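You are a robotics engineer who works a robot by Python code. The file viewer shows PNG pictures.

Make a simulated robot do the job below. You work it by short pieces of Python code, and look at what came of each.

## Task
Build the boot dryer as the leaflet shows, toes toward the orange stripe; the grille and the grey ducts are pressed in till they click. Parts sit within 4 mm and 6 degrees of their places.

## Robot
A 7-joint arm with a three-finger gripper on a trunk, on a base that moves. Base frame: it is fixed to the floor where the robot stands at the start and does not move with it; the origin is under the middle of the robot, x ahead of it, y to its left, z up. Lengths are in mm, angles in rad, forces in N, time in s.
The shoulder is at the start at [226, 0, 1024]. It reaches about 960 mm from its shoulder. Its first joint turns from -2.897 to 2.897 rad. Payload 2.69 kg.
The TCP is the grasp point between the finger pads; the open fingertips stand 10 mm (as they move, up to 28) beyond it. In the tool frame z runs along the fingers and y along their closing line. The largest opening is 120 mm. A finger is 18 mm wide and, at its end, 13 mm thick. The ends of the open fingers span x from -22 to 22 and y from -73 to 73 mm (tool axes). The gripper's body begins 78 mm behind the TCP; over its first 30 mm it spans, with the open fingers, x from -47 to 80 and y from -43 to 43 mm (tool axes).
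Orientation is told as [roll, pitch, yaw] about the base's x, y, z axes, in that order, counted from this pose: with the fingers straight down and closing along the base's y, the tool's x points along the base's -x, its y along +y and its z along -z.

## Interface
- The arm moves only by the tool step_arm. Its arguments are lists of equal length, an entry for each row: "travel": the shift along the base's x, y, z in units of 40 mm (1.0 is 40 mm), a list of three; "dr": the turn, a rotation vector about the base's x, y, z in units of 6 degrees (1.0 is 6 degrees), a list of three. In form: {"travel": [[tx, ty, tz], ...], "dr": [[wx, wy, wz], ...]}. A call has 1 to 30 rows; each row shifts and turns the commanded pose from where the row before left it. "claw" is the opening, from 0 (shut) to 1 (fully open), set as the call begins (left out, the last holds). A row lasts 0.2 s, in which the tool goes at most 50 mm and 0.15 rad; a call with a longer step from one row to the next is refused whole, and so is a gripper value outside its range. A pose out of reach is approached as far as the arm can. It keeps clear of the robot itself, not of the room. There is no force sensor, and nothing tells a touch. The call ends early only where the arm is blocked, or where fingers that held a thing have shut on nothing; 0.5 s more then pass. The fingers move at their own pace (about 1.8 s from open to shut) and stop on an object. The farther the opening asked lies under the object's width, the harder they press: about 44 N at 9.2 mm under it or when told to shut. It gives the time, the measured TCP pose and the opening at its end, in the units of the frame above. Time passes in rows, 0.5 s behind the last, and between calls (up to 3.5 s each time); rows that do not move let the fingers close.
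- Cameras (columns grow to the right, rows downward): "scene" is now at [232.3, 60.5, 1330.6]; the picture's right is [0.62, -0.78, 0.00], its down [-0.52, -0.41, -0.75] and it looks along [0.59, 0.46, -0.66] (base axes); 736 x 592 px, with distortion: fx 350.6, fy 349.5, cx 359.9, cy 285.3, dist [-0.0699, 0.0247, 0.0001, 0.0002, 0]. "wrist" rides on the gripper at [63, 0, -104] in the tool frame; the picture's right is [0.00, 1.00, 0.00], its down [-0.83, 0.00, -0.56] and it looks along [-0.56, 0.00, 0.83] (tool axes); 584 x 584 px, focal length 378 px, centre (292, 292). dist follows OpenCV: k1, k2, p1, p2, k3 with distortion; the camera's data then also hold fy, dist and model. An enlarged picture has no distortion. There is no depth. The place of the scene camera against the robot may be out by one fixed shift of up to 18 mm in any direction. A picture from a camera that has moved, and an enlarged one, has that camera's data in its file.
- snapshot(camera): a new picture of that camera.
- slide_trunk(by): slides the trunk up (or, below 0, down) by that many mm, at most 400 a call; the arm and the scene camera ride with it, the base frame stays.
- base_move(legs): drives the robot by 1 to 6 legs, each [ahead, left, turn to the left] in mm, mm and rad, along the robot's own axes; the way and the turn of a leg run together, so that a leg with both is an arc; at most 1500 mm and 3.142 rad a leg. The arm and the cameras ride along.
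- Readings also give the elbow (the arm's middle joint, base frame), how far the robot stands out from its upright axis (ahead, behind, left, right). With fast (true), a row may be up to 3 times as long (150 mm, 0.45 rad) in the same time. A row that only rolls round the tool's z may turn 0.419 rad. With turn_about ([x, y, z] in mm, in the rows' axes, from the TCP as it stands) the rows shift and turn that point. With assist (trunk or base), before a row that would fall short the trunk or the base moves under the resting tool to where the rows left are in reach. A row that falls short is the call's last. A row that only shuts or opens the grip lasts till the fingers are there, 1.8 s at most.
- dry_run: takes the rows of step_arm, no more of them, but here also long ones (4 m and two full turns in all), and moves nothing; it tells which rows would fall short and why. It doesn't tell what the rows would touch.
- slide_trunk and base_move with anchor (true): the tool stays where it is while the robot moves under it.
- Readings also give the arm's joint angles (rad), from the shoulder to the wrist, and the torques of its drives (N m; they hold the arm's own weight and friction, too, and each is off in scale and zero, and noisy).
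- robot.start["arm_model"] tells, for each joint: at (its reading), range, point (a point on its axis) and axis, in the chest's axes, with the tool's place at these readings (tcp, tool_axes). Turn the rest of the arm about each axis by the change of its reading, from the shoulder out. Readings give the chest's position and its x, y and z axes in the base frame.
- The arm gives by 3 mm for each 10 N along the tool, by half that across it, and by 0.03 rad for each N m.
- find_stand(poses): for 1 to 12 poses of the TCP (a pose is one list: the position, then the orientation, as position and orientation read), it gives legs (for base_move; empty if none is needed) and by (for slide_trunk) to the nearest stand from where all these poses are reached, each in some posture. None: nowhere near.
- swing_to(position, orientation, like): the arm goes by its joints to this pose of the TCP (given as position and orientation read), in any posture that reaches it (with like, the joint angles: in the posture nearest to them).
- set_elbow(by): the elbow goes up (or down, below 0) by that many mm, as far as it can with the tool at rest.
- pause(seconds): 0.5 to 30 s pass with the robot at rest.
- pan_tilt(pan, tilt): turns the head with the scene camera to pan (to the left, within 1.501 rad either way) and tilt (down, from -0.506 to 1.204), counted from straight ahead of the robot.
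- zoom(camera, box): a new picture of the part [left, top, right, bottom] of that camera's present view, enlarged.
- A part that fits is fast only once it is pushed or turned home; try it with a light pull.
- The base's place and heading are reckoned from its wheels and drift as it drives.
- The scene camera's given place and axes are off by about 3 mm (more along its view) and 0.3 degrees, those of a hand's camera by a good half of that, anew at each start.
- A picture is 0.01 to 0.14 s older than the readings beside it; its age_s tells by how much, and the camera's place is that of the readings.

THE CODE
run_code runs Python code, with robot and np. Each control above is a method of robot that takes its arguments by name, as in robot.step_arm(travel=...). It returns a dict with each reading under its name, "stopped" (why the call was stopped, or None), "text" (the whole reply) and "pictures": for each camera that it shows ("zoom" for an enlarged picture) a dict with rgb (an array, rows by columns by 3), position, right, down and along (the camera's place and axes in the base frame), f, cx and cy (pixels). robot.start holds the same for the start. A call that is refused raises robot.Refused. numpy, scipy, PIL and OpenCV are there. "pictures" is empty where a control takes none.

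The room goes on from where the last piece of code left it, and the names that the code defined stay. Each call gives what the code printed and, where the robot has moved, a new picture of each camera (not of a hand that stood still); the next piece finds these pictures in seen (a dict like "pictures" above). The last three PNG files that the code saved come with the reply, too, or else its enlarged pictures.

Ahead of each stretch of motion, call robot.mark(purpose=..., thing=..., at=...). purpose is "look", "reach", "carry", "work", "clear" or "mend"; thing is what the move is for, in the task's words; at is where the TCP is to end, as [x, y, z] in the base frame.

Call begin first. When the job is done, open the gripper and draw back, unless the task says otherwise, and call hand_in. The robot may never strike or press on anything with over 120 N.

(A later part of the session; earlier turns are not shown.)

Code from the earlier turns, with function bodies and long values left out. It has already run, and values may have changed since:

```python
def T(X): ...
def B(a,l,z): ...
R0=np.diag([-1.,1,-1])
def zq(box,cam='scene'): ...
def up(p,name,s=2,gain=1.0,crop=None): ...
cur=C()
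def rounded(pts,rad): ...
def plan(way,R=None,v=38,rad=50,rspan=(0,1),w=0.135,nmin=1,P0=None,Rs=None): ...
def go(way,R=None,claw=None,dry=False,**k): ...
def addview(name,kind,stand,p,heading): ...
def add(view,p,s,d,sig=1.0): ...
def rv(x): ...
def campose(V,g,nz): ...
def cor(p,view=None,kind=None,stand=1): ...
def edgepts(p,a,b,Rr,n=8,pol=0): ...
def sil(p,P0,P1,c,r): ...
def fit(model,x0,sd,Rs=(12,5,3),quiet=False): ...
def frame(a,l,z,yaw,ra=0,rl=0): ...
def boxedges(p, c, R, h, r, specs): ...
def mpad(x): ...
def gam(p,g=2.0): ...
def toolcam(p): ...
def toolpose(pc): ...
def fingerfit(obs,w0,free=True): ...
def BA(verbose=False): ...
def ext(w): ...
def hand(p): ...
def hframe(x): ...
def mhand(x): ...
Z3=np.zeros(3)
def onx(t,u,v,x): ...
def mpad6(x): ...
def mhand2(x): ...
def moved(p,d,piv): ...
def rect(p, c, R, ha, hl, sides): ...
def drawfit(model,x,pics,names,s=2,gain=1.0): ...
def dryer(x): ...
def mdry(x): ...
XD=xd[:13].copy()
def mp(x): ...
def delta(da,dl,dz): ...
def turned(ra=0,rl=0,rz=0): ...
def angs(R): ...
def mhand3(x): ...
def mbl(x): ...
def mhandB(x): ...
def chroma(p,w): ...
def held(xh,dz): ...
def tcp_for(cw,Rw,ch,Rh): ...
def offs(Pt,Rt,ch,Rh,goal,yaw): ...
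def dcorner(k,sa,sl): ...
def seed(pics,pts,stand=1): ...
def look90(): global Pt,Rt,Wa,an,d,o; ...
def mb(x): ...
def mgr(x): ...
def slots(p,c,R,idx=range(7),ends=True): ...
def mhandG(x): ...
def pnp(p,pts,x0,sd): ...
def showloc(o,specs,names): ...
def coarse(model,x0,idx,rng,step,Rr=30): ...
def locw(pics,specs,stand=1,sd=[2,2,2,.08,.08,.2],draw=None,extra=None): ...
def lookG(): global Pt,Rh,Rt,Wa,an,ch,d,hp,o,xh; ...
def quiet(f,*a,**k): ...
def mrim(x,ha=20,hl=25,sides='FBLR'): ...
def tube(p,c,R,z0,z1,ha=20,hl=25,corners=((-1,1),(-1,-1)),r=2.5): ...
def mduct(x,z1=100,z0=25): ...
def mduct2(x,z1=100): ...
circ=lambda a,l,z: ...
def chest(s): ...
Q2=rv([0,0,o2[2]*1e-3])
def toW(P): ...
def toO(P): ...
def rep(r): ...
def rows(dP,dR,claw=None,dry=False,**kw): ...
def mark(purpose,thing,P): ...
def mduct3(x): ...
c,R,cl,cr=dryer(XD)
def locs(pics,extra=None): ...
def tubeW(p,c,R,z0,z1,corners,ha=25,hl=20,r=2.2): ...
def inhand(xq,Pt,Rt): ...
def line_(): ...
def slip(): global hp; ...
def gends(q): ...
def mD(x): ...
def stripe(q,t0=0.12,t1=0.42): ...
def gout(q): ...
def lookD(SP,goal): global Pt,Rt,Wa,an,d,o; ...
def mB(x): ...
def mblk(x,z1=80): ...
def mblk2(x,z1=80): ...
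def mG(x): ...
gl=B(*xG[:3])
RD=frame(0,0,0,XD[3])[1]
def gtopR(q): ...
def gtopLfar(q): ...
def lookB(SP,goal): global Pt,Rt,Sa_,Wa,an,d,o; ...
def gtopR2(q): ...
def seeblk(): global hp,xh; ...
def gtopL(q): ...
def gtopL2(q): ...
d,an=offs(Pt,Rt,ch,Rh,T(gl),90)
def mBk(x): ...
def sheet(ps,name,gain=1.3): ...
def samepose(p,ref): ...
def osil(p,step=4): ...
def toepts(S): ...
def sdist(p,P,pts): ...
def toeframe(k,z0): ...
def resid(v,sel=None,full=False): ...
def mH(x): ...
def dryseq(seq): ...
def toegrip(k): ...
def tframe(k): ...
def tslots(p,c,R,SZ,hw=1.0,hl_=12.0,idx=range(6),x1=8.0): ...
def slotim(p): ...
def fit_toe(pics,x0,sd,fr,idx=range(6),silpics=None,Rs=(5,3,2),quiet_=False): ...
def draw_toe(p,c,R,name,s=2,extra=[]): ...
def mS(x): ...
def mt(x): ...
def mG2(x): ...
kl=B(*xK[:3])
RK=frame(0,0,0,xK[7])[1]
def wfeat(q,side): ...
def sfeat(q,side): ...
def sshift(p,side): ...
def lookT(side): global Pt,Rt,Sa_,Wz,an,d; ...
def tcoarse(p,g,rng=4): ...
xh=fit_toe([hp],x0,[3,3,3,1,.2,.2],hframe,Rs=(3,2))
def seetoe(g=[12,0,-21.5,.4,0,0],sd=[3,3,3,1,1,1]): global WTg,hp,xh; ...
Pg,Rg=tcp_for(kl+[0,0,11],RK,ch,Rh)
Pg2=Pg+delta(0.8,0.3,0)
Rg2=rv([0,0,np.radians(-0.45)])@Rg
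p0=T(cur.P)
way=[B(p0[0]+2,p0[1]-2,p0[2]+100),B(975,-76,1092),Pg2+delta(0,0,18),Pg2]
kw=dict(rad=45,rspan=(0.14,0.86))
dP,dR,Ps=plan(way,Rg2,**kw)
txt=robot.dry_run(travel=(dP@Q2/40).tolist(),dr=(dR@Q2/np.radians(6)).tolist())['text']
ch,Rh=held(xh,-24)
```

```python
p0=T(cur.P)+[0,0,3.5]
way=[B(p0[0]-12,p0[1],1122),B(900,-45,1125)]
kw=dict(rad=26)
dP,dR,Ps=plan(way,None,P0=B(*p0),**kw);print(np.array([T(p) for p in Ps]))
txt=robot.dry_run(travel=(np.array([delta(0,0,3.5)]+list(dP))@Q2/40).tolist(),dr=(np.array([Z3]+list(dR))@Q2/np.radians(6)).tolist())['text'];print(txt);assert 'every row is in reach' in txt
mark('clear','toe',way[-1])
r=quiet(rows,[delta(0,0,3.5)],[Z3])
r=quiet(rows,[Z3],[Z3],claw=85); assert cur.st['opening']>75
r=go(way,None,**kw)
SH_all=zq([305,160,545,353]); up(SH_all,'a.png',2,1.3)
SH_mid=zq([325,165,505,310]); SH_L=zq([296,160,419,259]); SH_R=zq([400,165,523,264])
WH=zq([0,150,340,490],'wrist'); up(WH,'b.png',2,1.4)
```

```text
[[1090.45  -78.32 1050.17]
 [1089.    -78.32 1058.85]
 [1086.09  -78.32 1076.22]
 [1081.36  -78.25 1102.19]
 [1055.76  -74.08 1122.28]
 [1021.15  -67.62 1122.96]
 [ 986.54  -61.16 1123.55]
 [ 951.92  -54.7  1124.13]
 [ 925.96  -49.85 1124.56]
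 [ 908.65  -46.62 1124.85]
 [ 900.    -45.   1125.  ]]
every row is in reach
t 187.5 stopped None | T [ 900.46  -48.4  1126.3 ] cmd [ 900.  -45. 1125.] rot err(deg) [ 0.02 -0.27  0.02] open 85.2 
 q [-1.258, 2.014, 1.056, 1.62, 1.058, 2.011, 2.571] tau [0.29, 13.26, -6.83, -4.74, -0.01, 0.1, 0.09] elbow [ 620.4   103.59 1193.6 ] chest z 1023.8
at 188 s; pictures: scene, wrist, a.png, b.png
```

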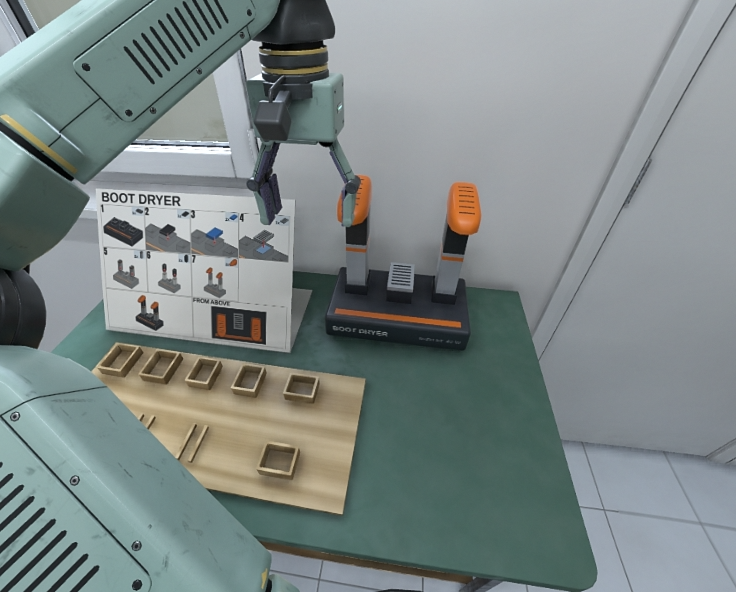

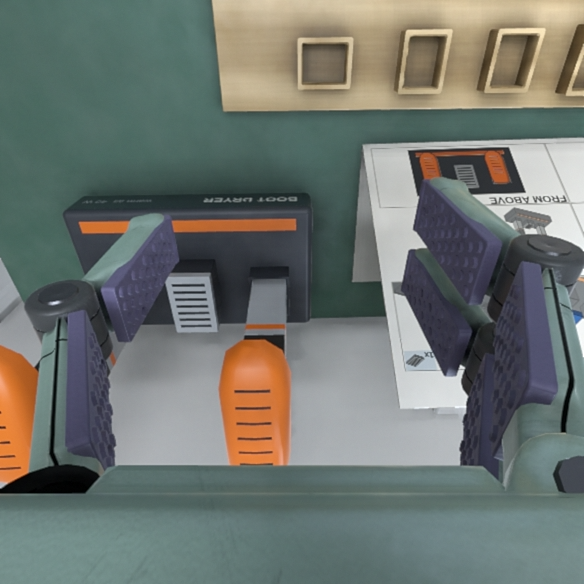

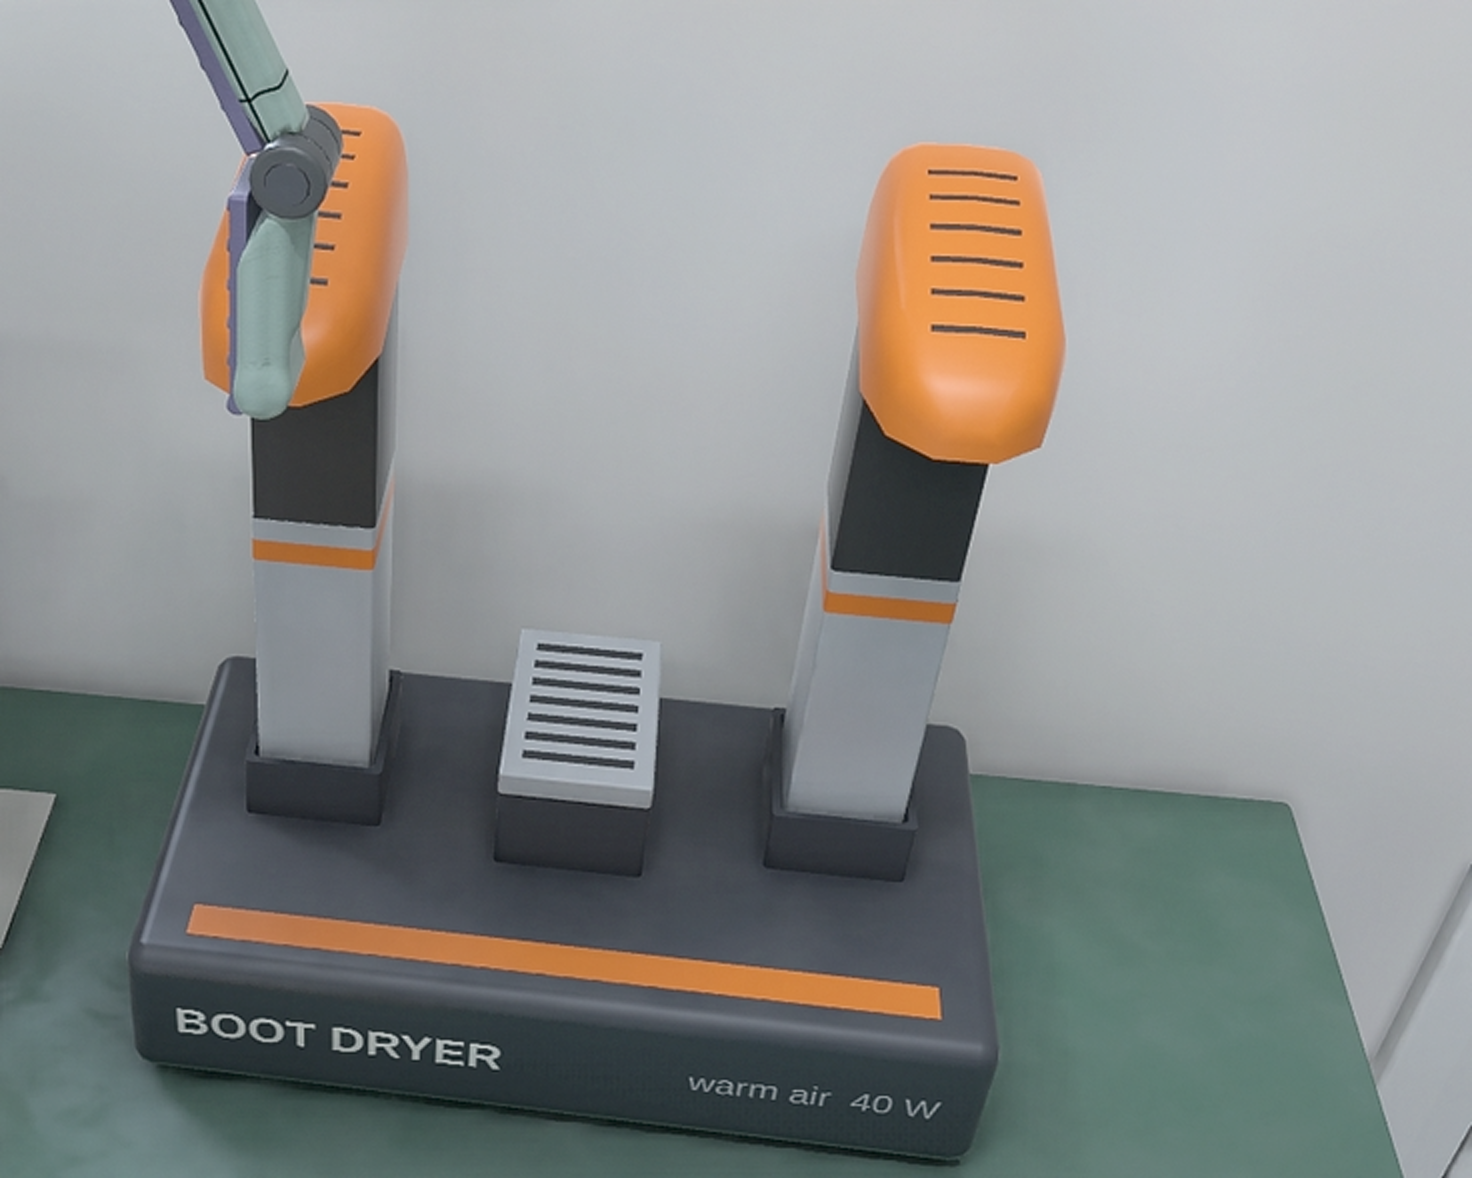

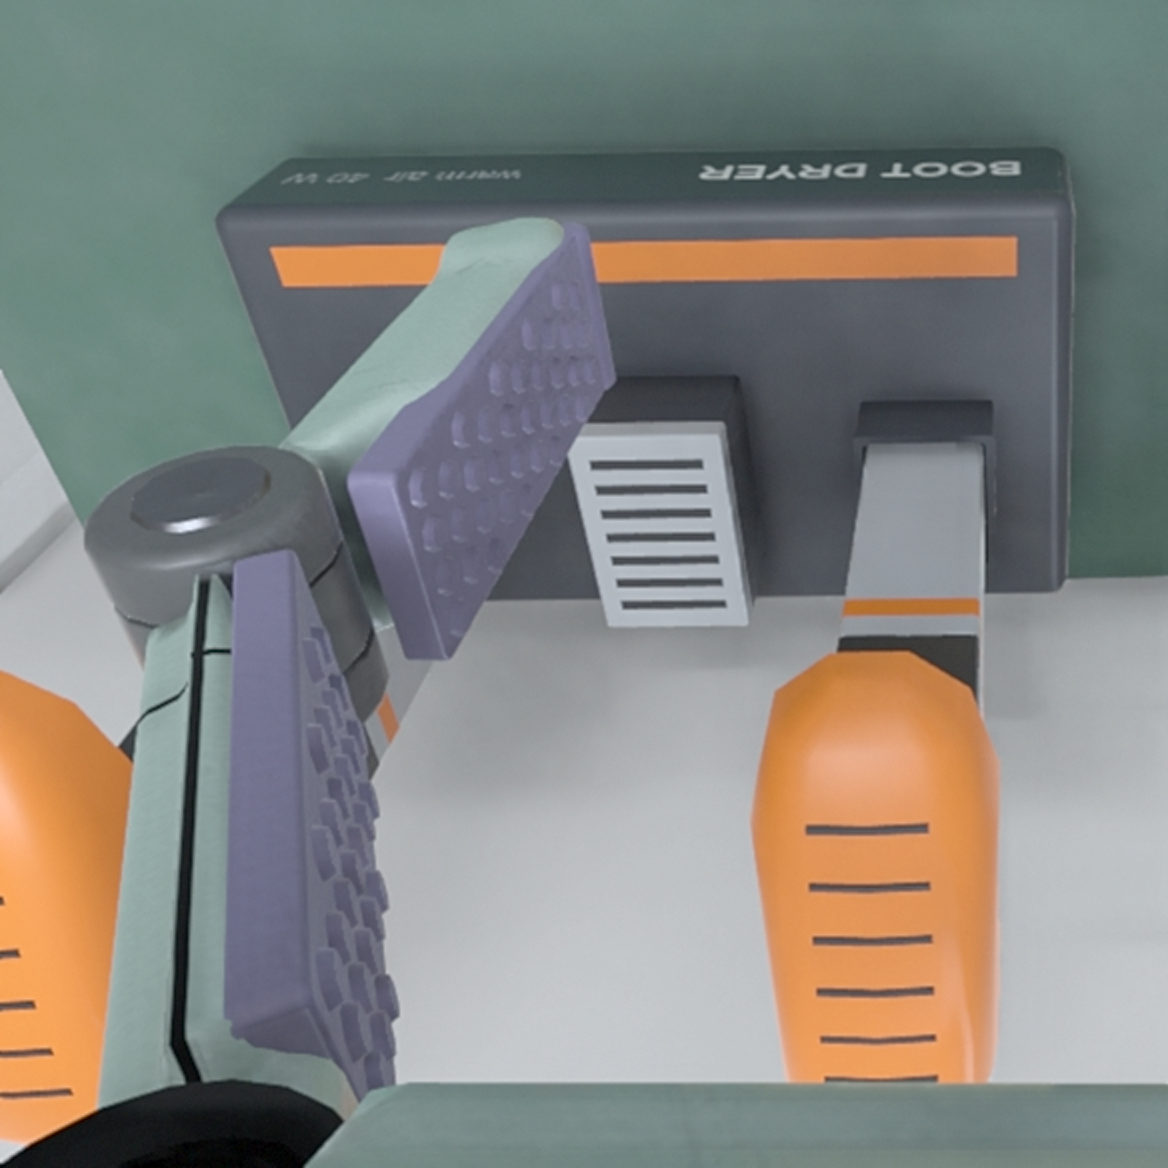

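```python
sM,sL2,sR2=locs([SH_mid,SH_L,SH_R])
def raw(p,src): q=dict(p);q['rgb']=src['rgb'];return q
c,R,_,_=dryer(XD);cg=c+[0,0,9.95]
ow,P1,R1=locw([WH],[{'s':lambda q:stripe(q,0.03,0.5)+slots(q,cg,R,[0,3,6]),'d':lambda q:rect(q,gl,RD,25,20,'F')+tubeW(q,gl,RD,-25,-90,[(-1,-1)])}],stand=2)
ow=raw(ow[0],WH)
fr=lambda x:frame(*x)
for nm,pics,sp,soc in (('left',[ow],[ow,raw(sL2,SH_L)],cl),('right',[raw(sR2,SH_R)],[ow,raw(sR2,SH_R)],cr)):
    nom=np.r_[T(soc)[:2],1030.9,XD[3],0,0]
    x=fit_toe(pics,nom,[3,3,3,2,2,2],fr,idx=range(5),silpics=sp,Rs=(6,4,2),quiet_=True);print(nm,'toe off its place (mm, deg):',x-nom)
    if nm=='right': draw_toe(raw(sR2,SH_R),*fr(x),'a.png',1)
    else: draw_toe(ow,*fr(x),'b.png',1)
up(zq([90,185,300,354]),'c.png',2,1.1)
```

```text
scene shift [-0.   0.3]
x [ 0.24  0.8  -0.86 -0.01 -0.03  0.01] 
 edges [(8, 0.5), (8, 0.2), (8, 0.5), (8, -0.2), (8, -0.5), (8, 0.2), (8, 0.3), (8, -0.2), (8, -0.4), (8, 0.3), (8, 0.2), (8, -0.3), (8, -0.5), (8, 0.5), (8, 0.7), (8, -0.3)]
tool [ 900.28  -48.31 1126.19] cmd [ 900.  -45. 1125.] rot [ 0.06 -0.28  0.35]
left toe off its place (mm, deg): [-0.49 -0.08 -0.23 -0.26 -0.64  0.07]
right toe off its place (mm, deg): [ 2.46  0.17 -1.32 -0.01  0.16  0.03]
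at 188 s; pictures: b.png, a.png, c.png
```

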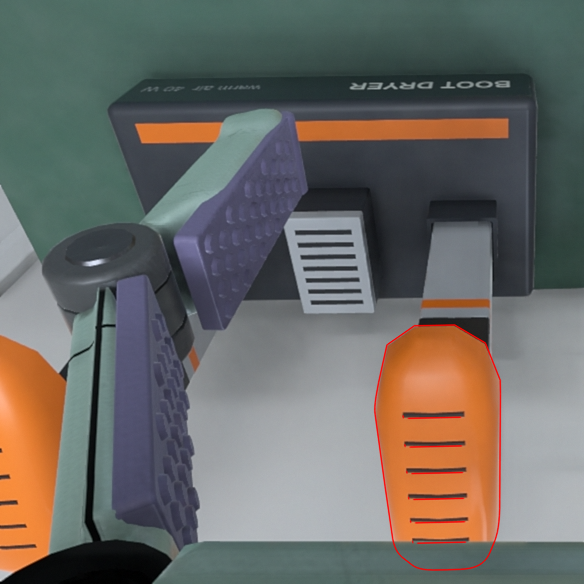

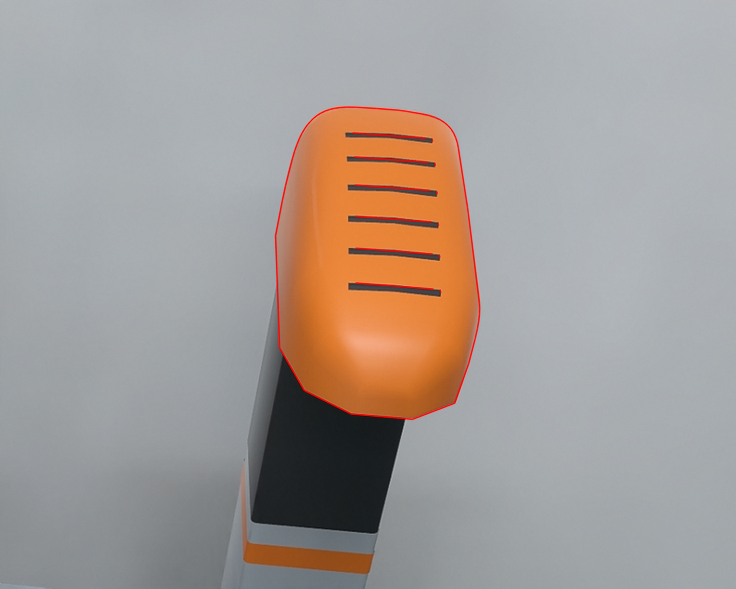

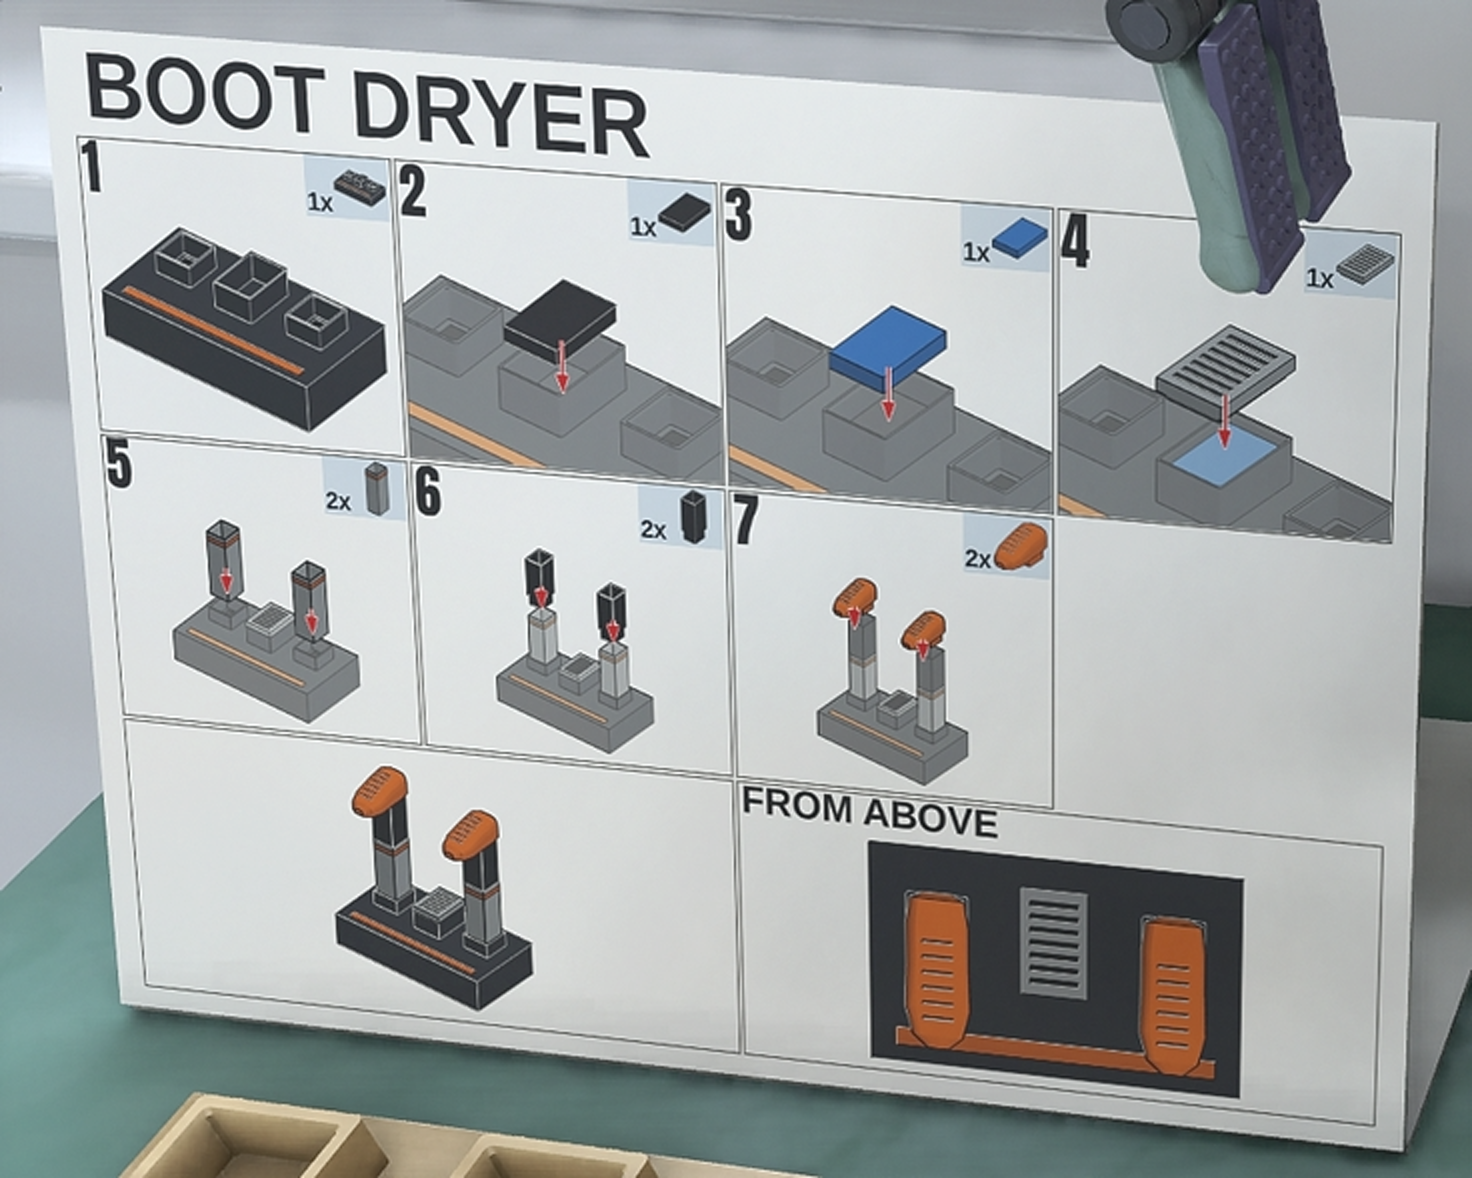

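Request:
hand_in()

```text
Handed in.
```

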